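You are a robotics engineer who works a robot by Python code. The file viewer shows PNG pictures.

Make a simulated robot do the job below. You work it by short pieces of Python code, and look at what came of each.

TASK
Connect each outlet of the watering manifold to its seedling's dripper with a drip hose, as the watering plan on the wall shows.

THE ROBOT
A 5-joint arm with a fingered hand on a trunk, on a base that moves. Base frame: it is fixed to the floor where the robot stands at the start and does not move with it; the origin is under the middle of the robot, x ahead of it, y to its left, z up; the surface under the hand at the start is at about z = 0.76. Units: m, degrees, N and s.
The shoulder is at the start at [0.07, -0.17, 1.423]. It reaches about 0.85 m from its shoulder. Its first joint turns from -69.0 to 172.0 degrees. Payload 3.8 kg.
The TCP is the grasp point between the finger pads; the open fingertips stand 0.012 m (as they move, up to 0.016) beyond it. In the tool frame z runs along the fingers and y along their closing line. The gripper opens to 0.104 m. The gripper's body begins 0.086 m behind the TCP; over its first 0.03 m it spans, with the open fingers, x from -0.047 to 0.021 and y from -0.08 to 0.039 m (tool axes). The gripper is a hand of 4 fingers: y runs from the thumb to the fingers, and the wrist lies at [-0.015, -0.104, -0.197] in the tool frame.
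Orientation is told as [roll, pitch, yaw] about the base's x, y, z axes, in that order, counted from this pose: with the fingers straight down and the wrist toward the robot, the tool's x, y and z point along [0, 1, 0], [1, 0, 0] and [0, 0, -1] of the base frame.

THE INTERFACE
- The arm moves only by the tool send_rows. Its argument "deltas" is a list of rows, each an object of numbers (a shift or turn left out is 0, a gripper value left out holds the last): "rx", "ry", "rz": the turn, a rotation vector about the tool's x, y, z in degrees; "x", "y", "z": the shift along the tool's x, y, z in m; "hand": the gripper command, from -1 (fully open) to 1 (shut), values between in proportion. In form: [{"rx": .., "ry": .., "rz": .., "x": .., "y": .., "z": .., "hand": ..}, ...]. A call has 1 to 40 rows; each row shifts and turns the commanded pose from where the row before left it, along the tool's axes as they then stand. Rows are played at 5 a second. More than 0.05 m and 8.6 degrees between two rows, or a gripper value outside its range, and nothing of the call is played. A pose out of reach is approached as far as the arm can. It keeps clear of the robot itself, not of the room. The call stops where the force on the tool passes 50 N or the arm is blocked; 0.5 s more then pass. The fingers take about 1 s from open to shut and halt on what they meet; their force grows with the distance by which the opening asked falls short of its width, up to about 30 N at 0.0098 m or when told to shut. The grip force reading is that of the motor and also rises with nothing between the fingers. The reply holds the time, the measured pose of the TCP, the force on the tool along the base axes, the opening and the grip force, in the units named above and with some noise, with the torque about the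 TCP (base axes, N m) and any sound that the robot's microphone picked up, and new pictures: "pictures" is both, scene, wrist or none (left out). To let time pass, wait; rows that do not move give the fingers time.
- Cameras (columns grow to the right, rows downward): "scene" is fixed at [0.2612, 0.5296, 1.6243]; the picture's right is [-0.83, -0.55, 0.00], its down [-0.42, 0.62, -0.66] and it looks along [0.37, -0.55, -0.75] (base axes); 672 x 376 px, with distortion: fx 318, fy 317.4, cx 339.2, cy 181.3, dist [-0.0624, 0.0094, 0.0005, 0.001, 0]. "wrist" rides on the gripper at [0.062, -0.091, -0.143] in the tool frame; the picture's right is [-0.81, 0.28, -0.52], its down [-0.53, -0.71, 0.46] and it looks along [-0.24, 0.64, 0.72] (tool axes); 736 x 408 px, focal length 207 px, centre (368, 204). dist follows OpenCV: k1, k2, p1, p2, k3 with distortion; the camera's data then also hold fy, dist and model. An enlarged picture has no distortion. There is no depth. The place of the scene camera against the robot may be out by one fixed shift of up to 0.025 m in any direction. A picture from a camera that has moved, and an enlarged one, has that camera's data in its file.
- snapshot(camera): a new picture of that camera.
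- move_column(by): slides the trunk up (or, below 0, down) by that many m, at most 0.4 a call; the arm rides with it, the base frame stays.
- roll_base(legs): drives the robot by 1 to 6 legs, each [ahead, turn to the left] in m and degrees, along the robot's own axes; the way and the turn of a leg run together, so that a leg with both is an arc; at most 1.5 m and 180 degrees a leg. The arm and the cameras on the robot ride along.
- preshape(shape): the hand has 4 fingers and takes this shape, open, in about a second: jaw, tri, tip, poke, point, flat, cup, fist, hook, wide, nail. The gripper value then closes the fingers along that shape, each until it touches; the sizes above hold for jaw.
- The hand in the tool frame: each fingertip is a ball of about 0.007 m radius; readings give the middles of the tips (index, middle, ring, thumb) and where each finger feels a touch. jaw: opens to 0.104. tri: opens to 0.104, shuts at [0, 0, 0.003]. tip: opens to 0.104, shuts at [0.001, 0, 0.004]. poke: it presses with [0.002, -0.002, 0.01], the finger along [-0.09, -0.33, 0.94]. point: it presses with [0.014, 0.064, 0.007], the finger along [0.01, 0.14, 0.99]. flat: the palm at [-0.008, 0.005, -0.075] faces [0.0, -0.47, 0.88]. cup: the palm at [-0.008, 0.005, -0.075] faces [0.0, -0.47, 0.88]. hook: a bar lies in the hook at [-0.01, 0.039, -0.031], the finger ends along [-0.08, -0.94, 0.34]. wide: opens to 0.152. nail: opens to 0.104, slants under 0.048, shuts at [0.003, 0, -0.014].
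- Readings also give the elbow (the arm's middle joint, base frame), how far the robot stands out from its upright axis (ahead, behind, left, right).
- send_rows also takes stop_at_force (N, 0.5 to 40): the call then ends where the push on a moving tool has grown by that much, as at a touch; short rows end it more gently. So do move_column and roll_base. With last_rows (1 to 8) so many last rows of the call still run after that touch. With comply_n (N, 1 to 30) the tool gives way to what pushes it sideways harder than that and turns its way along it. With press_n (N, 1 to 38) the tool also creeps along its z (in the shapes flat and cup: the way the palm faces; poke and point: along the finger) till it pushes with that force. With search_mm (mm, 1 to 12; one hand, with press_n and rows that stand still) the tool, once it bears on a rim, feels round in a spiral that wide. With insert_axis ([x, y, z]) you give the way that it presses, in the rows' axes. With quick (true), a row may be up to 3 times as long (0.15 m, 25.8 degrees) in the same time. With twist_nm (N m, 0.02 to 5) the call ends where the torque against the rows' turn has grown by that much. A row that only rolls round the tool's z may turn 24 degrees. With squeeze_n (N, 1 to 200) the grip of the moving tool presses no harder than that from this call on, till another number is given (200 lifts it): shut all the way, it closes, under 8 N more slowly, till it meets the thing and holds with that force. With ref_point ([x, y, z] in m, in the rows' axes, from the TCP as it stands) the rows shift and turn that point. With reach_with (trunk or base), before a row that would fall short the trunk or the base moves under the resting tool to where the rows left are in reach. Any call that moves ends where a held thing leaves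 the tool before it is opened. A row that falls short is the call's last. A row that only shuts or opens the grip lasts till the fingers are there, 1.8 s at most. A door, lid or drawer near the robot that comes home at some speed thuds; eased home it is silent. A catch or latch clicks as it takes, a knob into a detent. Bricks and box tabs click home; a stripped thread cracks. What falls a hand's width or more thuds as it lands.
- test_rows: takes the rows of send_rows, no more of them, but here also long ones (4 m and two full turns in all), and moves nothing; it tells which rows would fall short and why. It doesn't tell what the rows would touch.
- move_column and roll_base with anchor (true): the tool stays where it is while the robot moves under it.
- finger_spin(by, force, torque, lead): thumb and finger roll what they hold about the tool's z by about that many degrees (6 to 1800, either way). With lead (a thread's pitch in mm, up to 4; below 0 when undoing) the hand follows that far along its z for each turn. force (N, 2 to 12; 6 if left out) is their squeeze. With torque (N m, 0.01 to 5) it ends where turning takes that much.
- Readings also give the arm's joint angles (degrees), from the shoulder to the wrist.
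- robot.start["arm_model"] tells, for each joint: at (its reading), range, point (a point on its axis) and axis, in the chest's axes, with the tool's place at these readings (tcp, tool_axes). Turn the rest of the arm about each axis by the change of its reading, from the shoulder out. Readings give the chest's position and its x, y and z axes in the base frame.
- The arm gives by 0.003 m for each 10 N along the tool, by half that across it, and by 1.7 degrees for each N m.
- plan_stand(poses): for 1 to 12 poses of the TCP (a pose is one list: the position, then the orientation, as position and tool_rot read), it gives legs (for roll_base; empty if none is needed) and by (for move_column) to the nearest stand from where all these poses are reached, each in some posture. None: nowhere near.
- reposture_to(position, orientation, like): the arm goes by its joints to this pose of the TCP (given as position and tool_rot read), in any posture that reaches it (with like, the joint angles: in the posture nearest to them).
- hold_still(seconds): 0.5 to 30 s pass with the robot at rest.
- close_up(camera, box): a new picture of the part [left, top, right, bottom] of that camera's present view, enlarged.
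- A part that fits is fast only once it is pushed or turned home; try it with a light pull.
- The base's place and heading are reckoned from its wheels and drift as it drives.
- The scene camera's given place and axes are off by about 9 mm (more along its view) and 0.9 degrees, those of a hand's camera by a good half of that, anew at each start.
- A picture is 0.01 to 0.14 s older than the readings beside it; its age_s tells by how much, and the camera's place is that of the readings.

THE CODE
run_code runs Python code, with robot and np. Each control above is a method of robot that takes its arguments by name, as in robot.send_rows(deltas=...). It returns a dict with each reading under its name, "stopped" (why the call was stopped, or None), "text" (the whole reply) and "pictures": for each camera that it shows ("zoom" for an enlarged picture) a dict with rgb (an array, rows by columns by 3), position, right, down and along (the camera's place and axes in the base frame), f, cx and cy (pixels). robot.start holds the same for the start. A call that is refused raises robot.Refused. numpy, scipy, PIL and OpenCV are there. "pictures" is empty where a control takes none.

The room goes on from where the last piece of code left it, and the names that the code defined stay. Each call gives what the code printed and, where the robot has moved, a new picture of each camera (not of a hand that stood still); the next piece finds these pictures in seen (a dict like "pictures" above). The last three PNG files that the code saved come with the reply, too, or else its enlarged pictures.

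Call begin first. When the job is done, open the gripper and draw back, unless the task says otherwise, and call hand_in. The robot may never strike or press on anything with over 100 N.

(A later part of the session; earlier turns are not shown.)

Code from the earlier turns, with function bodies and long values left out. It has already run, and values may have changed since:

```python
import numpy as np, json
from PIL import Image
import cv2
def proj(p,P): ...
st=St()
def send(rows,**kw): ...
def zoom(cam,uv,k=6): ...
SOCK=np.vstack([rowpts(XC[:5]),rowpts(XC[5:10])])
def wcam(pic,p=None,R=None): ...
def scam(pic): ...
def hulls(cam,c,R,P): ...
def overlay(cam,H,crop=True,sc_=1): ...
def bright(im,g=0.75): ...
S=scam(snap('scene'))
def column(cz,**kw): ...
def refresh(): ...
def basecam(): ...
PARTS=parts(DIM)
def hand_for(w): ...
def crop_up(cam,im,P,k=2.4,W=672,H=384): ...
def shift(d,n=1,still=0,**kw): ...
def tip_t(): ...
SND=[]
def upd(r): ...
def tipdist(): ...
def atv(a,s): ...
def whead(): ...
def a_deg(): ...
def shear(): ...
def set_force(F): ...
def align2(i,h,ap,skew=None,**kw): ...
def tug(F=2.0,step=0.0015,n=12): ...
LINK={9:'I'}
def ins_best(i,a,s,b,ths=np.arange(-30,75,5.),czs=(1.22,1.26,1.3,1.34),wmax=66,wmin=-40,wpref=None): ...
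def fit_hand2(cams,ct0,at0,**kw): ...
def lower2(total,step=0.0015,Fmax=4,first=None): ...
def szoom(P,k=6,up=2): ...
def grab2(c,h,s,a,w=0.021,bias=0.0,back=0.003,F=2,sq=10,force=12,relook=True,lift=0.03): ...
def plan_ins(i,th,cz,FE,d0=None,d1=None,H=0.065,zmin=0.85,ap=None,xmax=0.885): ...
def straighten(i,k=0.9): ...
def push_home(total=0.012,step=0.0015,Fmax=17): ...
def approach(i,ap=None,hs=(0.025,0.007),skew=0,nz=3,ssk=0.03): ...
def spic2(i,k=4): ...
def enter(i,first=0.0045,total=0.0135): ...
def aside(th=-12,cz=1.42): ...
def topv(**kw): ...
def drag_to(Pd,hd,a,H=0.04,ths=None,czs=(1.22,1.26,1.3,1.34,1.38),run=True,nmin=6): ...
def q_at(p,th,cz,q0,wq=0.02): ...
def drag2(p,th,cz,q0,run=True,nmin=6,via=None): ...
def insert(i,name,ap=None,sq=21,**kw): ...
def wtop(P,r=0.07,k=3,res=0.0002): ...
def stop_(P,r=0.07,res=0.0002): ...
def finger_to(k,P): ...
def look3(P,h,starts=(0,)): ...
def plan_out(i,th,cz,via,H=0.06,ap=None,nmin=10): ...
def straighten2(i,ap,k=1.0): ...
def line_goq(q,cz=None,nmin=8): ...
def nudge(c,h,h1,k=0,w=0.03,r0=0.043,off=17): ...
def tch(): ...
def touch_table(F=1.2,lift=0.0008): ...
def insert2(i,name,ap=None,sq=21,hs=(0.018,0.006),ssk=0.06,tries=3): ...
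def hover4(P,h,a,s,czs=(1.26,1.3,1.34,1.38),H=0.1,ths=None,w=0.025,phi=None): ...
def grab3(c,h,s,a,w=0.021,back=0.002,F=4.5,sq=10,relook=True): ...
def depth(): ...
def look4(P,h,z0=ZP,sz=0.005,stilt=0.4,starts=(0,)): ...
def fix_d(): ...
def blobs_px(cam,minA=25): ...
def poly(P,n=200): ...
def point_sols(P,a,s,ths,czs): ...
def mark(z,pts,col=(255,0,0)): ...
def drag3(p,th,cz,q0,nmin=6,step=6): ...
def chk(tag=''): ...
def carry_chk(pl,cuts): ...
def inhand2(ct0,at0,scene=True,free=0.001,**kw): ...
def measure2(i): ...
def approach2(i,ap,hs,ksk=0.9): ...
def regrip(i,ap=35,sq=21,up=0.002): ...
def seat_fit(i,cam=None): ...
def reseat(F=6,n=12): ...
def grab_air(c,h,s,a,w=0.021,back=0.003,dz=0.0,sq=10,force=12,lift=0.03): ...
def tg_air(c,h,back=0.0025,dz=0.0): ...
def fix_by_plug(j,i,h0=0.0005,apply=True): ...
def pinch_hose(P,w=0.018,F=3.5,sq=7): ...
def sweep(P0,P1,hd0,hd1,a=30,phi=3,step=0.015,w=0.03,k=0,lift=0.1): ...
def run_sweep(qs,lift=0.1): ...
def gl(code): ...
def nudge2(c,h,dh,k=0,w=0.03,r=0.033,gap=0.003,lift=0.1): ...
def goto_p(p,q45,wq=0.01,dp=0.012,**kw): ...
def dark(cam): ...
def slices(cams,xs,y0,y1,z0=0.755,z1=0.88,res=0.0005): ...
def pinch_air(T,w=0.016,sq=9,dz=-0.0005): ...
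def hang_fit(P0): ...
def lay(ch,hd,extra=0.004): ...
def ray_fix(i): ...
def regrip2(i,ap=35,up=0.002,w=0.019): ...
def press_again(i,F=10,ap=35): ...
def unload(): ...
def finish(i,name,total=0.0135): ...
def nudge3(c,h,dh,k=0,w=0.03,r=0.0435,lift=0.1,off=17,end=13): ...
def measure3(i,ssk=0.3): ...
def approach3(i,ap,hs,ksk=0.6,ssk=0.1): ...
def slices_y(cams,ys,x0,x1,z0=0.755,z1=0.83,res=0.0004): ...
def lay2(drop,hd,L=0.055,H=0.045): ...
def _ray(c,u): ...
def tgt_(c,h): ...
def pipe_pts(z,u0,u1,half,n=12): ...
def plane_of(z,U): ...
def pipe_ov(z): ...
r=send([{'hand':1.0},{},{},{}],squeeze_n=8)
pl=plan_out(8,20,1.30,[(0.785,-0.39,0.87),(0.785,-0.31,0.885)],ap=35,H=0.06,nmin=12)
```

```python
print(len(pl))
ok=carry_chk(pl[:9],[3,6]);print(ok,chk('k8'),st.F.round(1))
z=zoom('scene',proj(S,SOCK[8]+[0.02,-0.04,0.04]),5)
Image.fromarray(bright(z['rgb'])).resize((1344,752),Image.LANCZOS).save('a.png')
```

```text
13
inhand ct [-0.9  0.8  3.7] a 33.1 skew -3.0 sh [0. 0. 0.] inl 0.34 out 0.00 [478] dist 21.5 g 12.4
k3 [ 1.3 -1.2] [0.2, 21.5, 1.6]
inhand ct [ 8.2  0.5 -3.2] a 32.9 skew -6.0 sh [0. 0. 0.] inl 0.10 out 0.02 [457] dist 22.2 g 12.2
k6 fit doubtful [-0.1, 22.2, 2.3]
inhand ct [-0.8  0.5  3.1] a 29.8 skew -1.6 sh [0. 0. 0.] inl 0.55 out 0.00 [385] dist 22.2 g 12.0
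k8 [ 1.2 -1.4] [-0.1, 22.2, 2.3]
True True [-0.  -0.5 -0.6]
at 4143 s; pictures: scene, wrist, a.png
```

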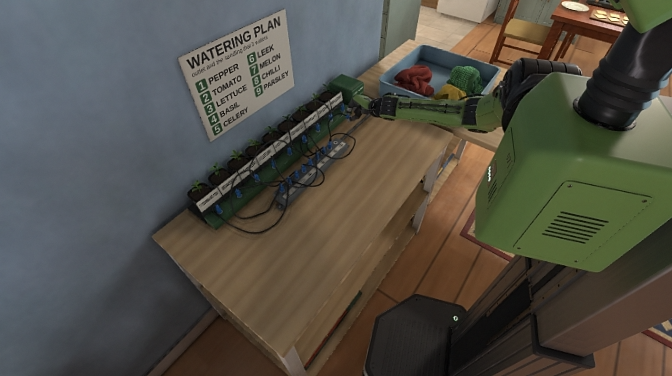

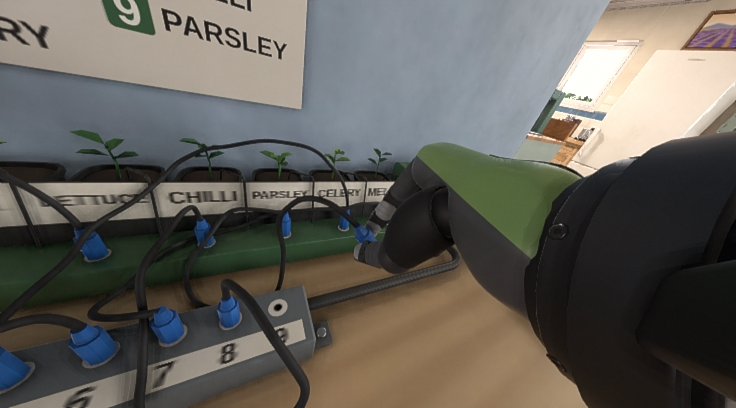

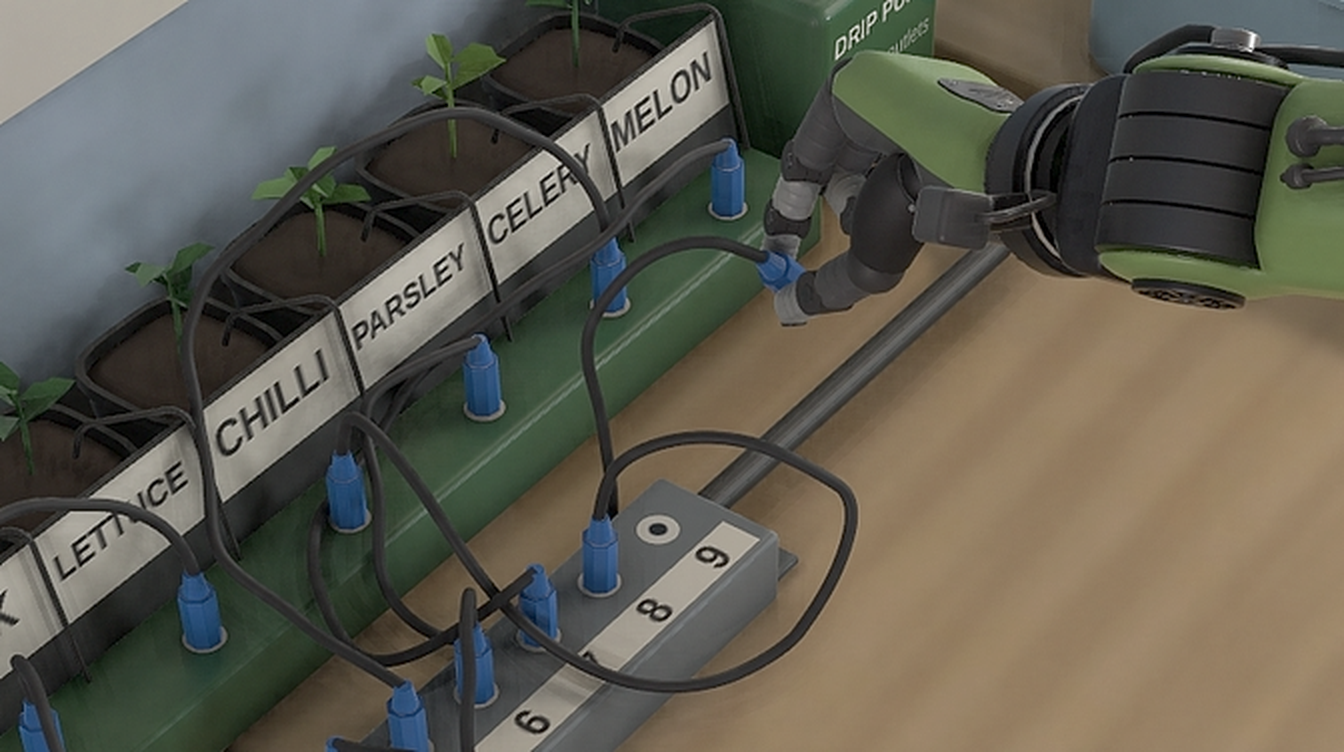

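```python
set_force(15);refresh();chk('sq')
ok=carry_chk(pl[8:],[2]);print(ok,chk('end'),st.F.round(1))
column(st.cp[2]-0.02,stop_at_force=2.5)
im=measure3(8,ssk=0.1);Image.fromarray(im).save('m.png')
z=zoom('scene',proj(S,SOCK[8]+[0.02,-0.01,0.04]),5)
Image.fromarray(bright(z['rgb'])).resize((1344,752),Image.LANCZOS).save('a.png')
```

```text
force 13.1 shear [1.6, 22.2, 2.7]
inhand ct [-0.6  0.3  2.1] a 29.4 skew -1.4 sh [0. 0. 0.] inl 0.56 out 0.00 [386] dist 22.2 g 14.1
sq [ 0.3 -2.3] [1.6, 22.2, 2.7]
inhand ct [-0.8  0.3  2.5] a 26.6 skew -4.0 sh [0. 0. 0.] inl 0.43 out 0.00 [452] dist 22.2 g 13.4
k2 [ 0.7 -2. ] [1.6, 22.2, 2.7]
inhand ct [9.6 0.6 1. ] a 53.6 skew -4.9 sh [0. 0. 0.] inl 0.14 out 0.01 [450] dist 23.1 g 13.6
end fit doubtful [-1.0, 23.1, 2.3]
True True [ 0.1  0.2 -0.3]
ct [7.6 0.5 2.1] at [-0.72 -0.32  0.61] sh [-3.6  4.9 -0.2] inl 0.13 [-3.2 -0.1] [0.4, 23.3, 2.0] g 13.8
  tip-sock [-4.5 15.7 47.6] tilt [-7.1 17.8] [-0.1 -0.1  0.2]
at 4160 s; pictures: scene, wrist, m.png, a.png
```

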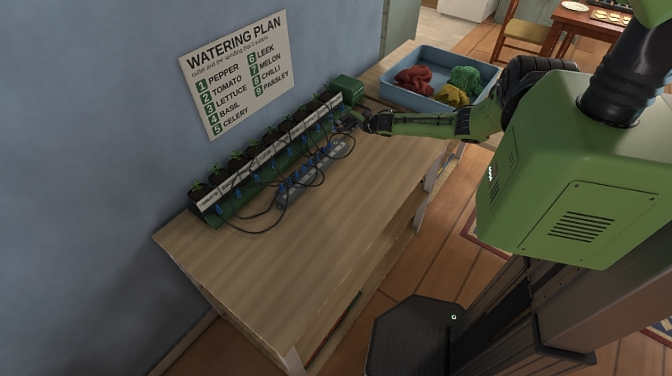

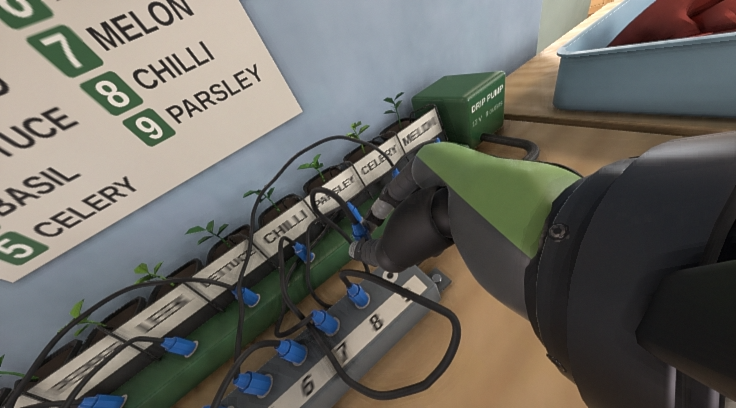

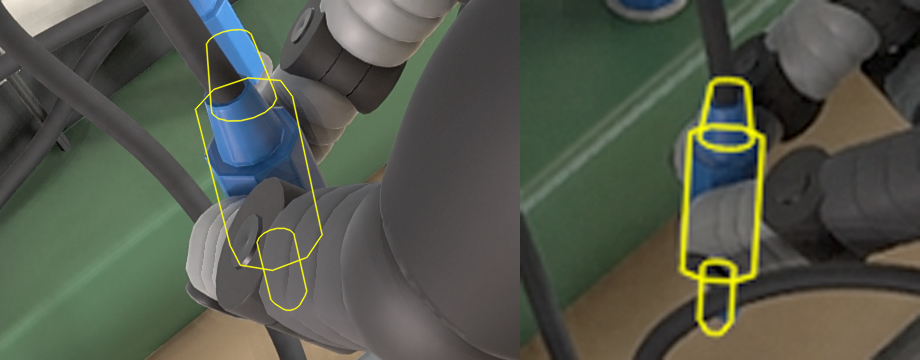

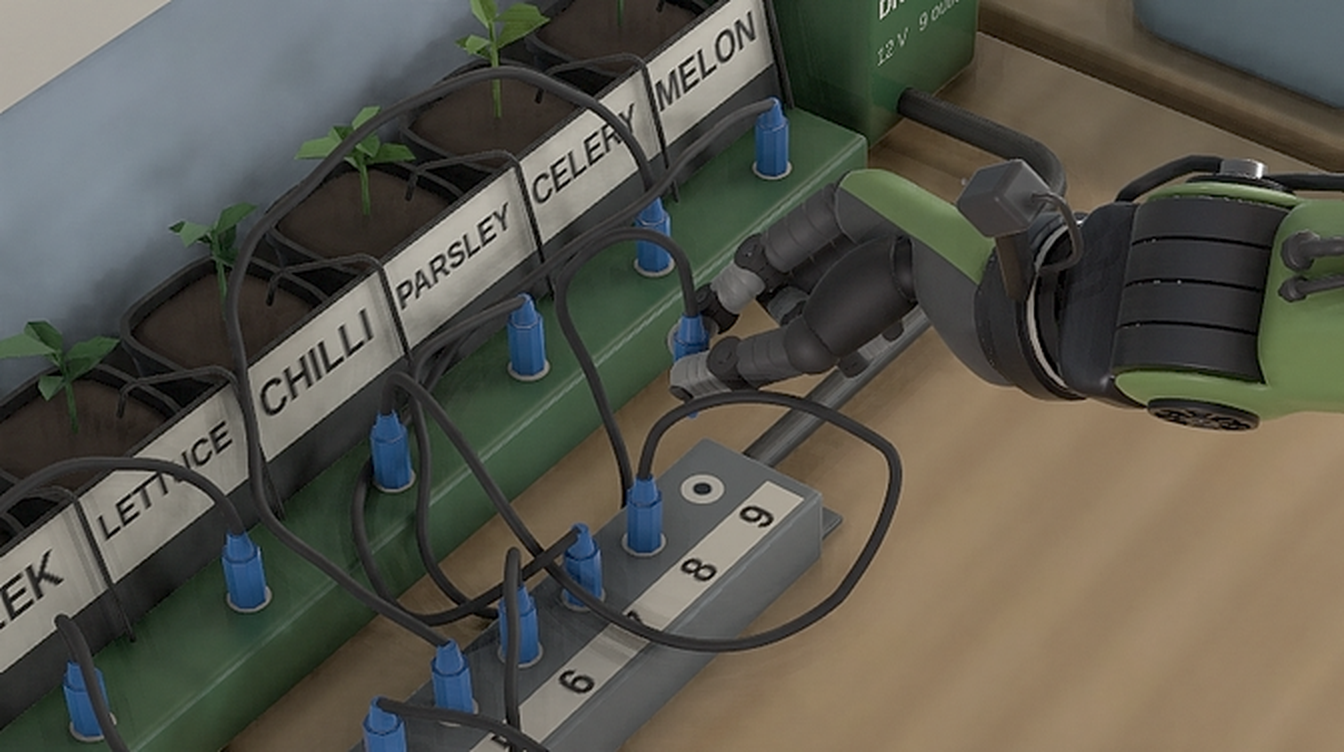

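```python
st.ct=np.array([-0.0008,0.0003,0.0025]);st.at=atv(26,-1)
column(st.cp[2]-0.018,stop_at_force=2.5);refresh()
im=measure3(8,ssk=0.1);Image.fromarray(im).save('m.png');print(a_deg())
```

```text
ct [-2.  -0.1  0.8] at [-0.99  0.05  0.16] sh [-2.   2.8 -0.1] inl 0.31 [ 3.1 -4. ] [7.2, 21.1, 2.4] g 13.0
  tip-sock [-12.8  -4.5  24.4] tilt [-18.6 -17.7] [-0.2  0.1  0.1]
8.986202208712463
at 4163 s; pictures: scene, wrist, m.png
```

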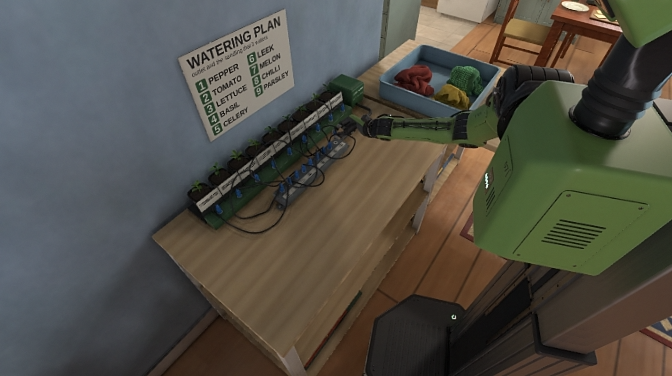

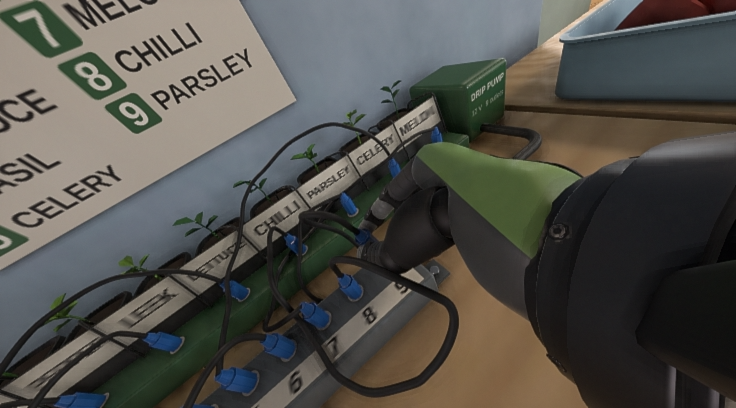

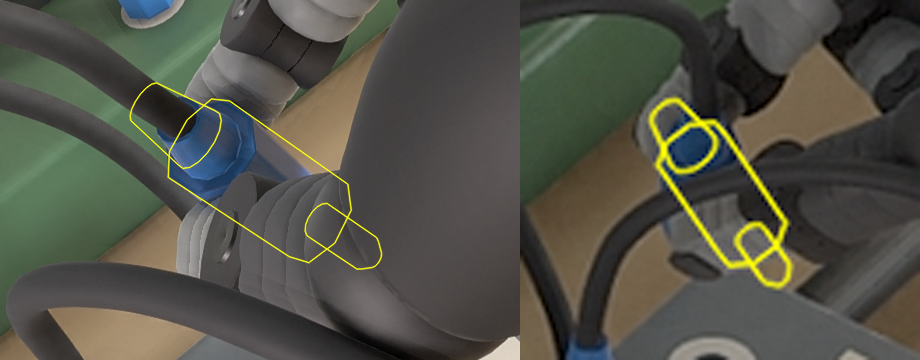

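```python
column(st.cp[2]+0.012);refresh();print(shear(),st.r['gripper_force'])
r=send([{'hand':1.0},{},{}],squeeze_n=9);refresh();print(shear(),st.r['gripper_force'],tch())
Pp=st.p+st.R@np.array([0,0,0.003])
cs=[wcam(zoom('wrist',proj(basecam(),Pp),6)),scam(zoom('scene',proj(S,Pp),6))]
Image.fromarray(np.vstack([bright(cs[0]['rgb']),cv2.resize(bright(cs[1]['rgb'])[90:290,156:516],(736,408),interpolation=cv2.INTER_CUBIC)])).save('m.png')
```

```text
[7.2, 21.1, 2.4] 13.7
[4.9, 22.4, 2.5] 3.5 [True, False, False, True]
at 4166 s; pictures: scene, wrist, m.png
```

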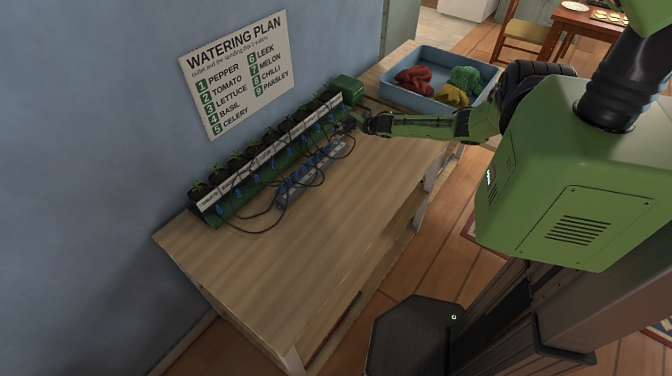

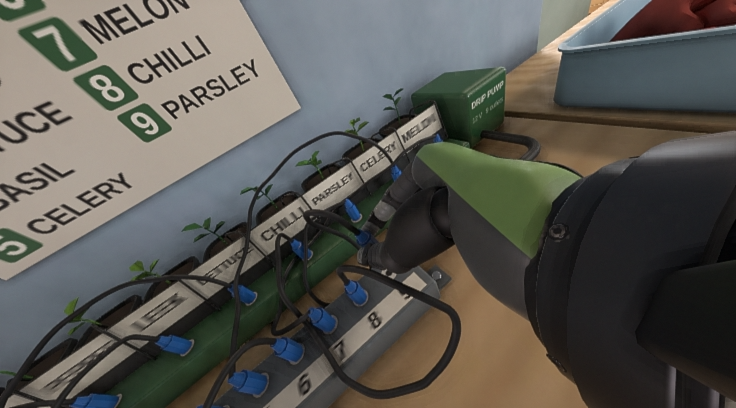

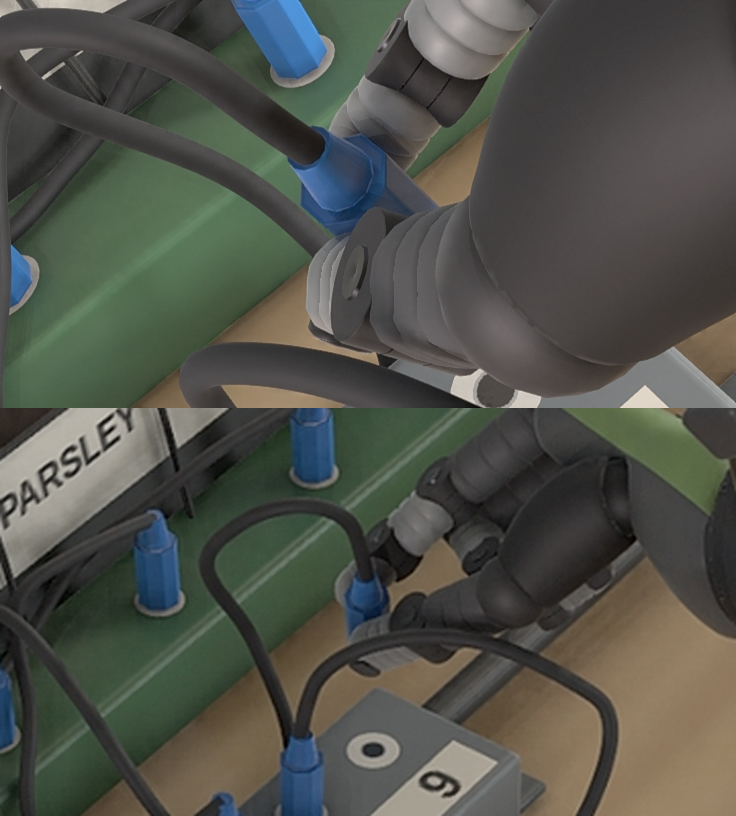

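```python
best=None
for a0_ in (15,30):
  for sk in (0.15,0.35):
    at0=atv(a0_,-1);at0[1]=sk;at0/=np.linalg.norm(at0)
    o=fit_hand2(cs,np.array([0,0.0,0.003]),at0,free=0.003,ssk=1.0);print((o['ct']*1e3).round(1),o['at'].round(2),(o['sh']*1e3).round(1),round(o['inl'],2))
    if best is None or o['inl']>best['inl']: best=o
o=best;st.ct,st.at,st.Rt=o['ct'],o['at'],o['Rt'];Pp=st.p+st.R@st.ct;R=st.R@st.Rt
im=np.hstack([bright(crop_up(cm,overlay(cm,hulls(cm,Pp+(o['sh'] if k else 0),R,PARTS)),Pp,k=(1,3.5)[k],W=(520,400)[k],H=360)) for k,cm in enumerate(cs)]);Image.fromarray(im).save('m.png')
print(a_deg(),depth(),(st.R@st.at).round(2),st.tips[[0,3]])
```

```text
[-2.5 -0.   2.9] [-0.83  0.21  0.51] [-0.2  3.2 -0. ] 0.37
[-2.5 -0.   2.9] [-0.83  0.21  0.51] [-0.2  3.2 -0. ] 0.37
[-2.5 -0.   2.9] [-0.83  0.21  0.51] [-0.2  3.2 -0. ] 0.37
[-2.5 -0.   2.9] [-0.83  0.21  0.51] [-0.2  3.2 -0. ] 0.37
31.48257799708507 (np.float64(0.8403699471521542), np.float64(-1.8372862728274257)) [ 0.08 -0.2  -0.98] [[ 0.0016  0.0107  0.0054]
 [-0.0033 -0.0117  0.0029]]
at 4166 s; pictures: m.png
```

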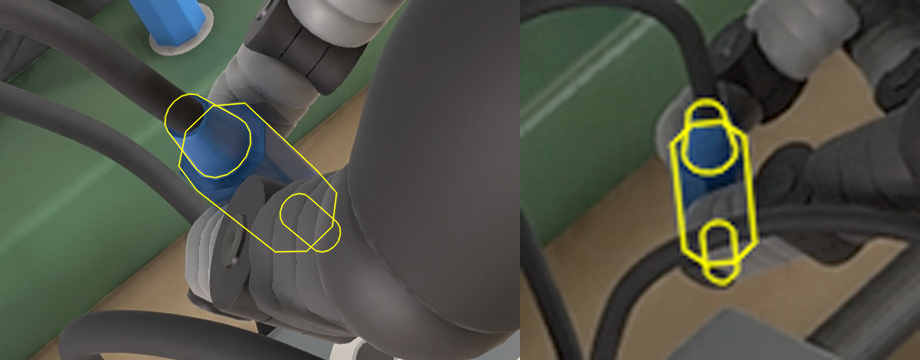

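```python
r=send([{'hand':1.0},{},{}],squeeze_n=12);refresh();print(shear(),st.r['gripper_force'],tch())
im0=measure3(8,ssk=0.6);print(a_deg())
if st.fit['inl']>0.28:
    h0=(st.p+st.R@tip_t()-SOCK[8])[2]
    align2(8,h0,max(a_deg(),31),skew=st.at[1]*0.8);im1=measure3(8,ssk=0.6);print(a_deg(),st.q.round(),whead())
    Image.fromarray(np.vstack([im0,im1])).save('m.png')
else: Image.fromarray(im0).save('m.png')
```

```text
[4.2, 22.6, 1.0] 5.1 [True, False, False, True]
ct [-3.1  0.1  2.9] at [-0.83  0.23  0.51] sh [-0.3  2.9 -0.1] inl 0.37 [ 1.4 -1.4] [4.2, 22.6, 1.0] g 5.2
  tip-sock [ 0.3 -2.6 32.2] tilt [  5.4 -12.7] [0.  0.2 0. ]
31.59749137322564
ct [-2.7  0.   2.8] at [-0.81  0.25  0.53] sh [ 1.3  0.5 -0. ] inl 0.40 [ 1.  -1.3] [4.2, 22.6, 1.0] g 5.3
  tip-sock [ 1.  -1.9 32.1] tilt [ 2.7 -2.8] [ 0.1 -0.1 -0.3]
32.80540447600215 [ -2.  41.  68. -19. 129.] 33.38284537925773
at 4169 s; pictures: scene, wrist, m.png
```

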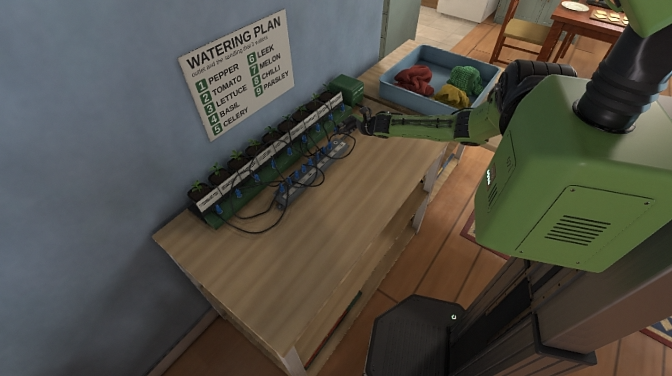

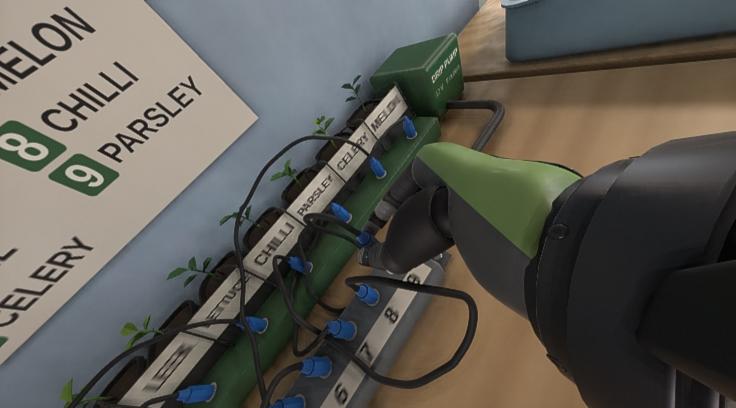

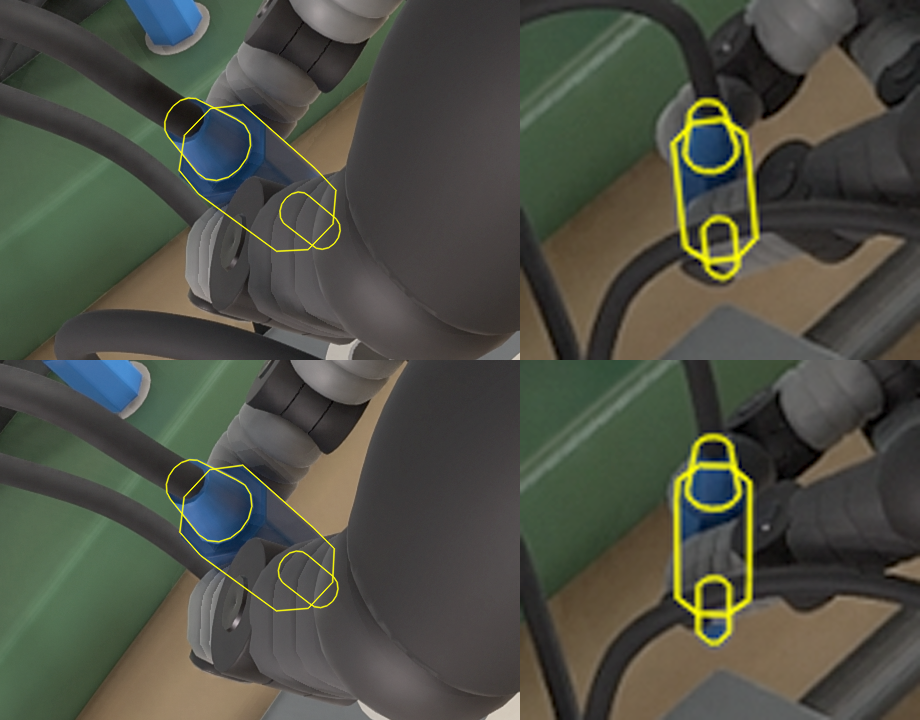

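```python
ims=[]
for hh in (0.019,0.008):
    h0=(st.p+st.R@tip_t()-SOCK[8])[2]
    align2(8,h0,max(a_deg(),31),skew=st.at[1]*0.9);column(st.cp[2]-(h0-hh),stop_at_force=2.5);ims.append(measure3(8,ssk=0.6));print(a_deg())
    if st.fit['inl']<0.28 or abs(shear()[0])>6.5: break
print((st.p+st.tips@st.R.T).round(3))
Image.fromarray(np.vstack(ims)).save('m.png')
```

```text
ct [-1.  -0.6  2.3] at [-0.83  0.11  0.55] sh [-1.9  3.1 -0.1] inl 0.37 [ 0.2 -1.4] [2.1, 24.0, 1.1] g 5.4
  tip-sock [-2.   5.8 21.1] tilt [-2.   6.2] [-0.1 -0.4  0.2]
33.41468032362032
ct [-1.  -0.6  2.4] at [-0.84  0.08  0.54] sh [-0.3  2.6 -0.1] inl 0.39 [ 0.3 -1.3] [2.1, 24.0, 1.1] g 5.0
  tip-sock [-0.6  0.1  9.1] tilt [-0.8  0.3] [ 0.3 -0.3 -0.1]
32.85143029680522
[[ 0.812 -0.229  0.829]
 [ 0.759 -0.249  0.856]
 [ 0.744 -0.254  0.846]
 [ 0.797 -0.209  0.83 ]]
at 4175 s; pictures: scene, wrist, m.png
```

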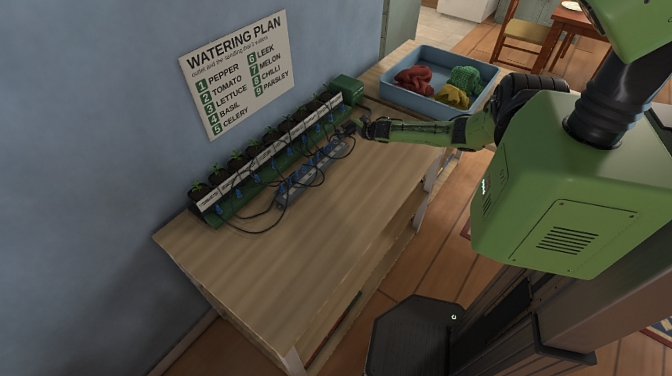

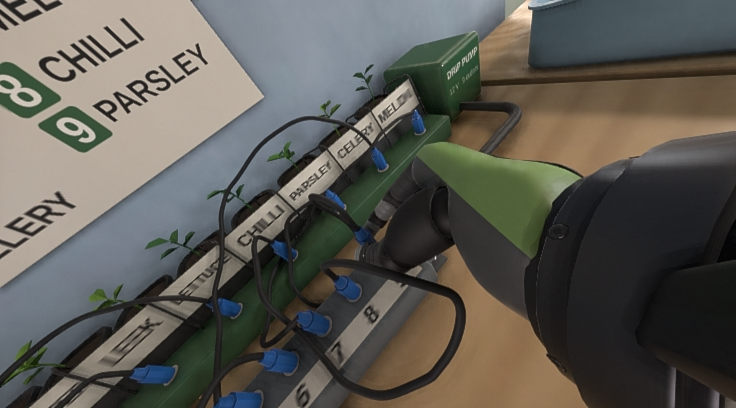

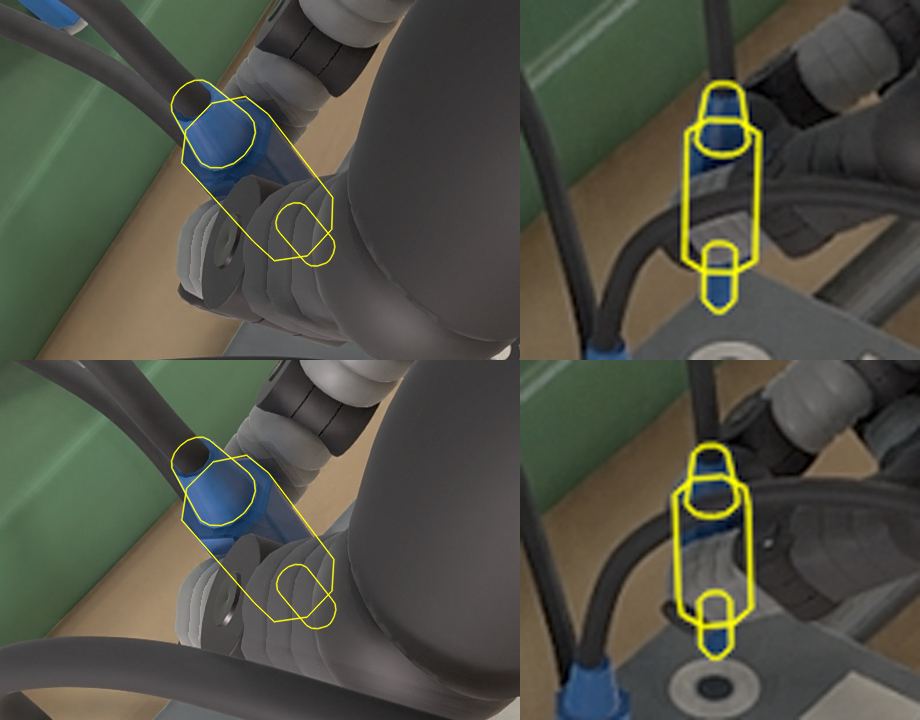

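```python
shift([0.0006,0,0]);column(st.cp[2]-0.004);im0=measure3(8,ssk=0.4)
d=(SOCK[8]-st.tip)[:2]
if np.linalg.norm(d)>0.0009: shift(np.r_[d,0]);im0=measure3(8,ssk=0.4)
h0=(st.tip-SOCK[8])[2]
lower2(h0+0.002,0.0012,1.0,first=0.0024)
im1=measure3(8,ssk=0.4)
Image.fromarray(np.vstack([im0,im1])).save('m.png')
```

```text
ct [-1.2 -0.7  2.5] at [-0.84  0.07  0.54] sh [ 0.1  2.5 -0.1] inl 0.31 [ 0.5 -1.3] [2.1, 24.0, 1.1] g 6.0
  tip-sock [0.1 0.4 4.5] tilt [-1.1  1.1] [-0.3 -0.2  0.1]
2.4:[-0.2, 0.3, 0.4]/23.8 3.6:[-0.0, -0.3, 0.1]/24.0 4.8:[-0.4, -0.3, 1.0]/24.2 6.0:[-0.6, 0.2, 1.5]/24.2 g 5.8
ct [-1.5 -0.8  2.8] at [-0.84  0.04  0.54] sh [ 1.  2. -0.] inl 0.31 [ 0.5 -1.6] [2.3, 24.2, -0.1] g 5.1
  tip-sock [-0.6  0.8 -1.2] tilt [-2.2  2.7] [-0.1 -0.   2.1]
at 4184 s; pictures: scene, wrist, m.png
```

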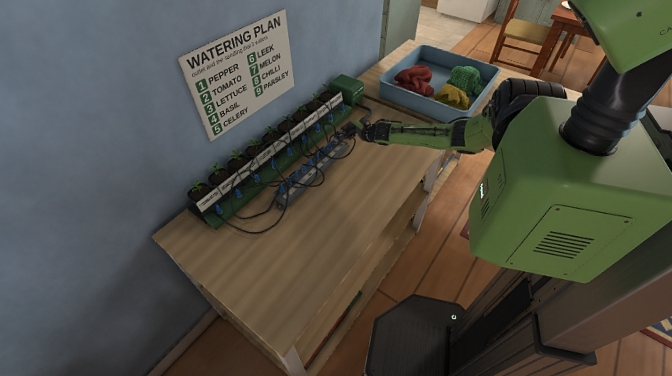

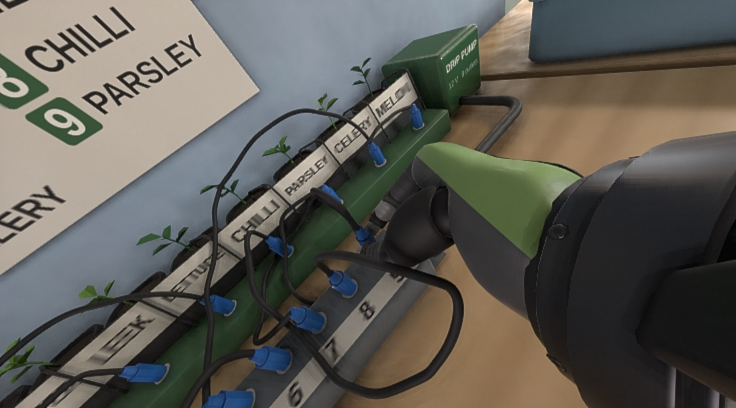

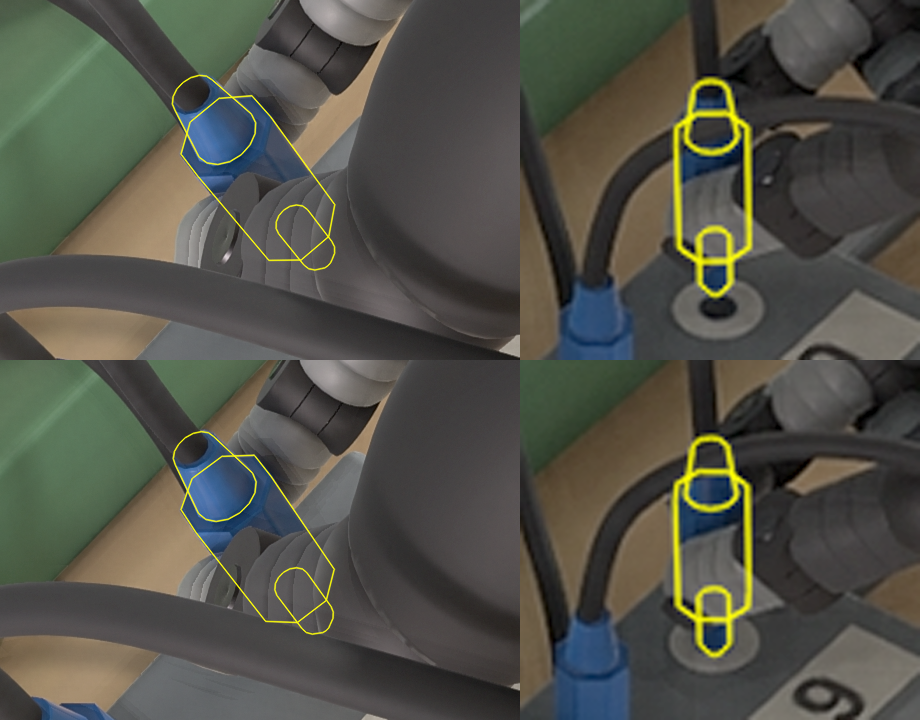

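```python
def ringpic(i):
    z=scam(zoom('scene',proj(S,SOCK[i]),6));u=proj(z,SOCK[i]);x,y=np.round(u).astype(int)
    acc=[z['rgb'].astype(np.float32)]
    for k in range(2): acc.append(scam(zoom('scene',proj(S,SOCK[i]),6))['rgb'].astype(np.float32))
    a_=np.mean(acc,0).astype(np.uint8)
    im=cv2.resize(bright(a_)[y-36:y+20,x-28:x+28],None,fx=12,fy=12,interpolation=cv2.INTER_CUBIC)
    cv2.drawMarker(im,(int((u[0]-x+28)*12),int((u[1]-y+36)*12)),(255,0,0),cv2.MARKER_CROSS,16,1);return im
Image.fromarray(ringpic(8)).save('a.png');refresh();print(st.F.round(1),tch(),st.r['touch'])
```

```text
[-0.4  0.1  2.2] [True, False, False, True] [[0.0009, 0.0057, 0.0037], None, None, [-0.0017, -0.0074, 0.0048]]
at 4185 s; pictures: scene, wrist, a.png
```

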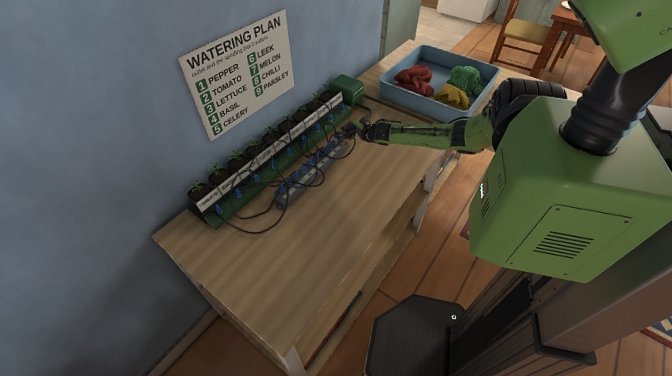

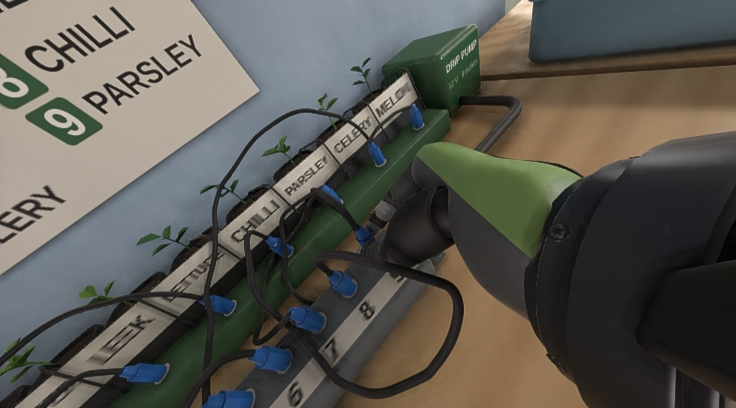

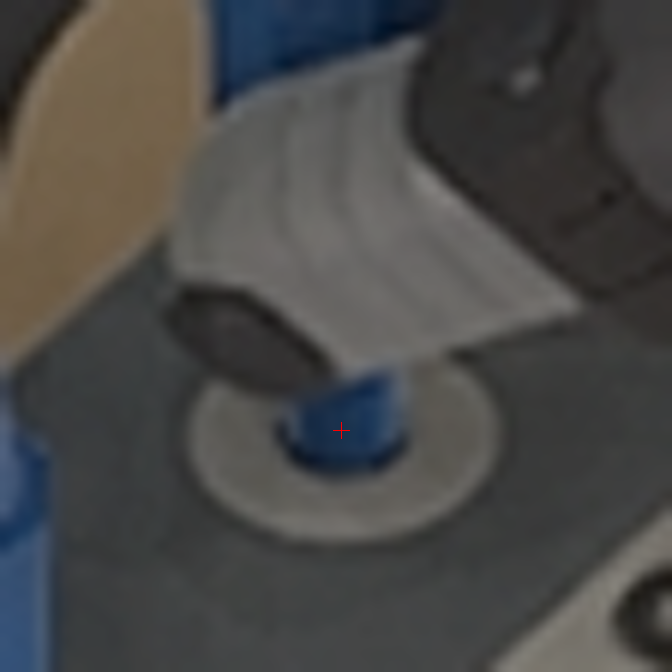

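```python
lower2(0.0048,0.0012,3.3)
im0=measure3(8,ssk=0.3)
Image.fromarray(im0).save('m.png');Image.fromarray(ringpic(8)).save('a.png')
```

```text
1.2:[-1.7, 1.1, 1.8]/21.9 2.4:[-0.6, 0.5, 2.8]/23.5 3.6:[-0.0, 0.4, 2.4]/23.5 4.8:[0.5, -0.1, 4.6]/22.8 g 11.9
ct [-2.4 -0.8  3.5] at [-0.88 -0.04  0.47] sh [-0.6  1.  -0. ] inl 0.40 [ 2.2 -1.1] [1.3, 22.8, 1.0] g 12.4
  tip-sock [-4.1  0.6 -4.7] tilt [-8.8  3.9] [0.1 0.1 4.4]
at 4190 s; pictures: scene, wrist, m.png, a.png
```

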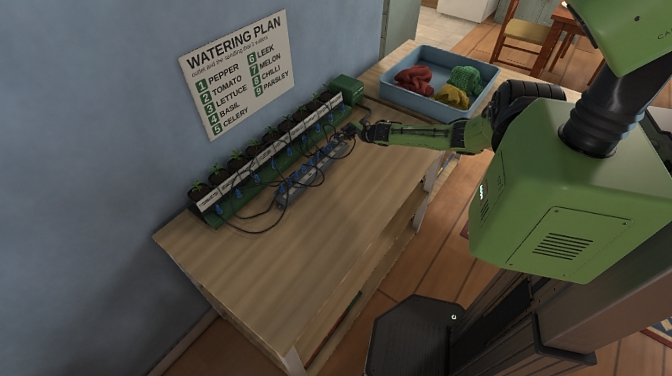

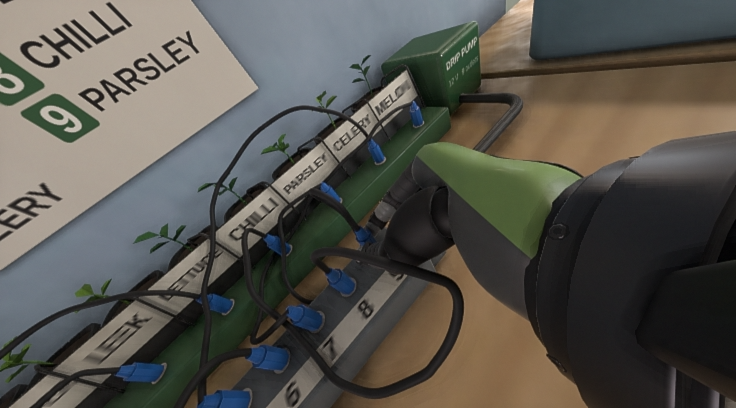

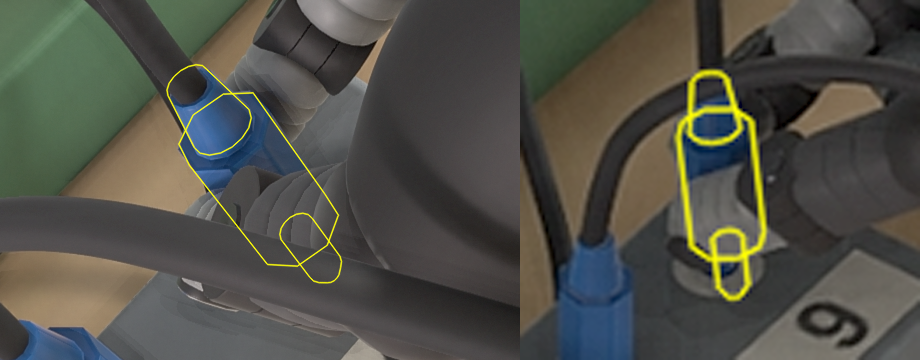

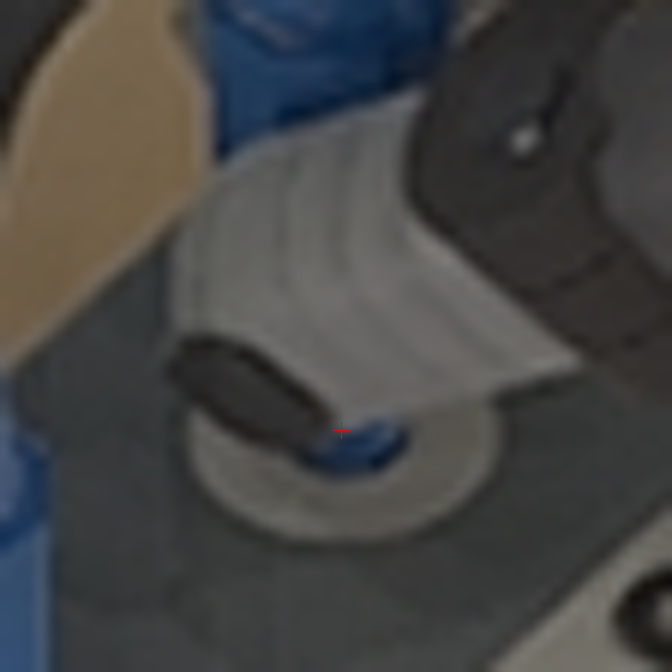

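```python
r=send([{'hand':1.0},{},{}],squeeze_n=20);refresh();print(r['gripper_force'],shear(),st.F.round(1))
im0=measure3(8,ssk=0.2)
n0=len(SND);ok=False
if abs(shear()[0])<4.5 and tipdist()>19.5:
    ok=push_home(0.016,Fmax=14);print(ok,SND[n0:])
    if ok:
        t=tug(n=15);print('tug',t)
        if t: reseat(F=8.5,n=10)
im=measure3(8,ssk=0.2);Image.fromarray(np.vstack([im0,im])).save('m.png')
```

```text
19.8 [2.2, 21.4, 1.0] [-0.4  0.7  4. ]
ct [-2.3 -1.   3.3] at [-0.88 -0.05  0.47] sh [-0.6  1.1 -0. ] inl 0.41 [ 1.8 -1. ] [2.2, 21.4, 1.0] g 19.7
  tip-sock [-4.3  0.8 -4.7] tilt [-8.6  4.2] [0.1 0.6 4.4]
   4199.0 heard: snap
1.5:[0.0, 0.5, 4.7]/21.4 3.0:[-0.9, 0.9, 6.8]/21.4 4.5:[-0.7, 0.0, 8.1]/21.4 6.0:[-0.7, -0.4, 9.6]/21.4 7.5:[-1.7, 0.7, 11.8]/21.4 9.0:[-1.9, 0.7, 13.4]/21.4 10.5:[-1.6, 0.9, 9.7]/21.4 [2.2, 21.4, 1.0] [True, False, False, True]
True [(4199.0, 'heard: snap')]
tug [5.9, 4.0, 1.7, -0.5, -1.6, -3.3] 
tug True
reseat [0.9, 1.6, 3.9, 5.1, 6.7, 9.0, 7.8, 5.6, 3.8, 1.3]
ct [-1.5 -0.7  3.5] at [-0.85  0.03  0.53] sh [-0.1  1.3 -0. ] inl 0.48 [ 0.9 -1. ] [2.1, 19.8, 0.8] g 19.8
  tip-sock [ -1.2  -0.  -12.1] tilt [-3.2  2.3] [-2.   3.1  1.3]
at 4218 s; pictures: scene, wrist, m.png
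```

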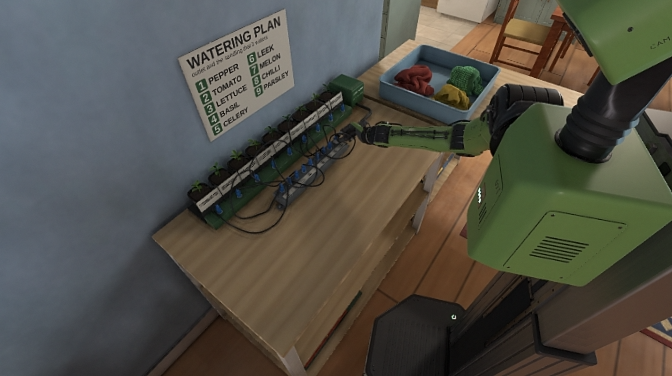

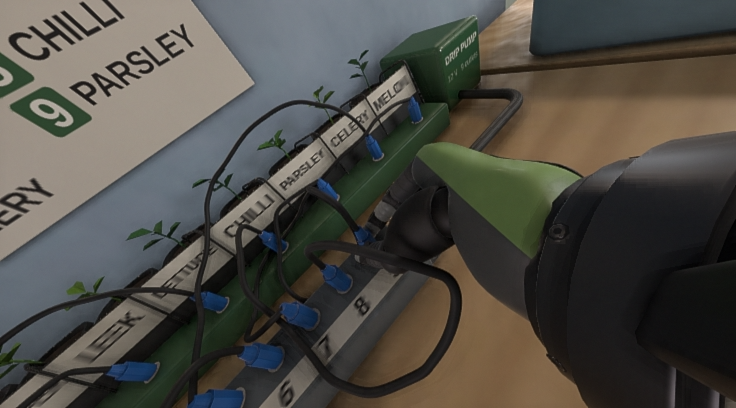

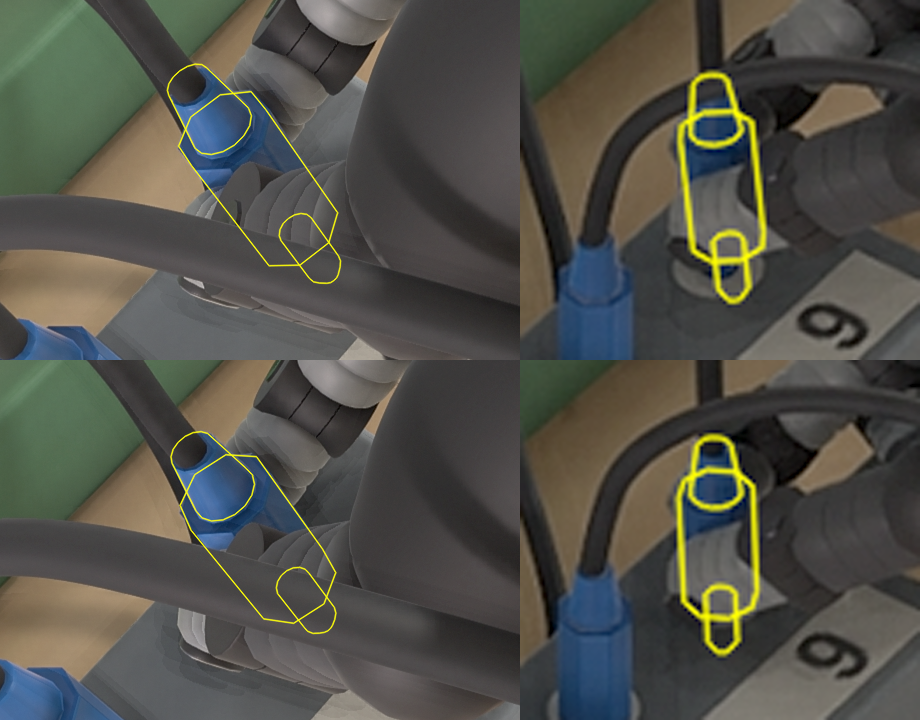

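```python
st.used.add(8);LINK[8]='D'
send([{'hand':hand_for(0.024)},{},{}]);refresh();print(st.F.round(1))
d=-st.R[:,2].copy();d[2]=0.35;d/=np.linalg.norm(d)
shift(d*0.025,n=3,stop_at_force=4);refresh();print(st.F.round(1),st.p.round(3))
shift([-0.012,-0.055,0.012],n=4,stop_at_force=4);refresh();print(st.F.round(1),st.p.round(3))
z=zoom('scene',proj(S,SOCK[8]+[0.0,-0.01,0.03]),5)
Image.fromarray(bright(z['rgb'])).resize((1344,752),Image.LANCZOS).save('a.png')
```

```text
[ 0.1 -0.2 -0.1]
[0.2 0.4 0. ] [ 0.785 -0.237  0.821]
[ 0.2 -0.3  0. ] [ 0.773 -0.293  0.833]
at 4225 s; pictures: scene, wrist, a.png
```

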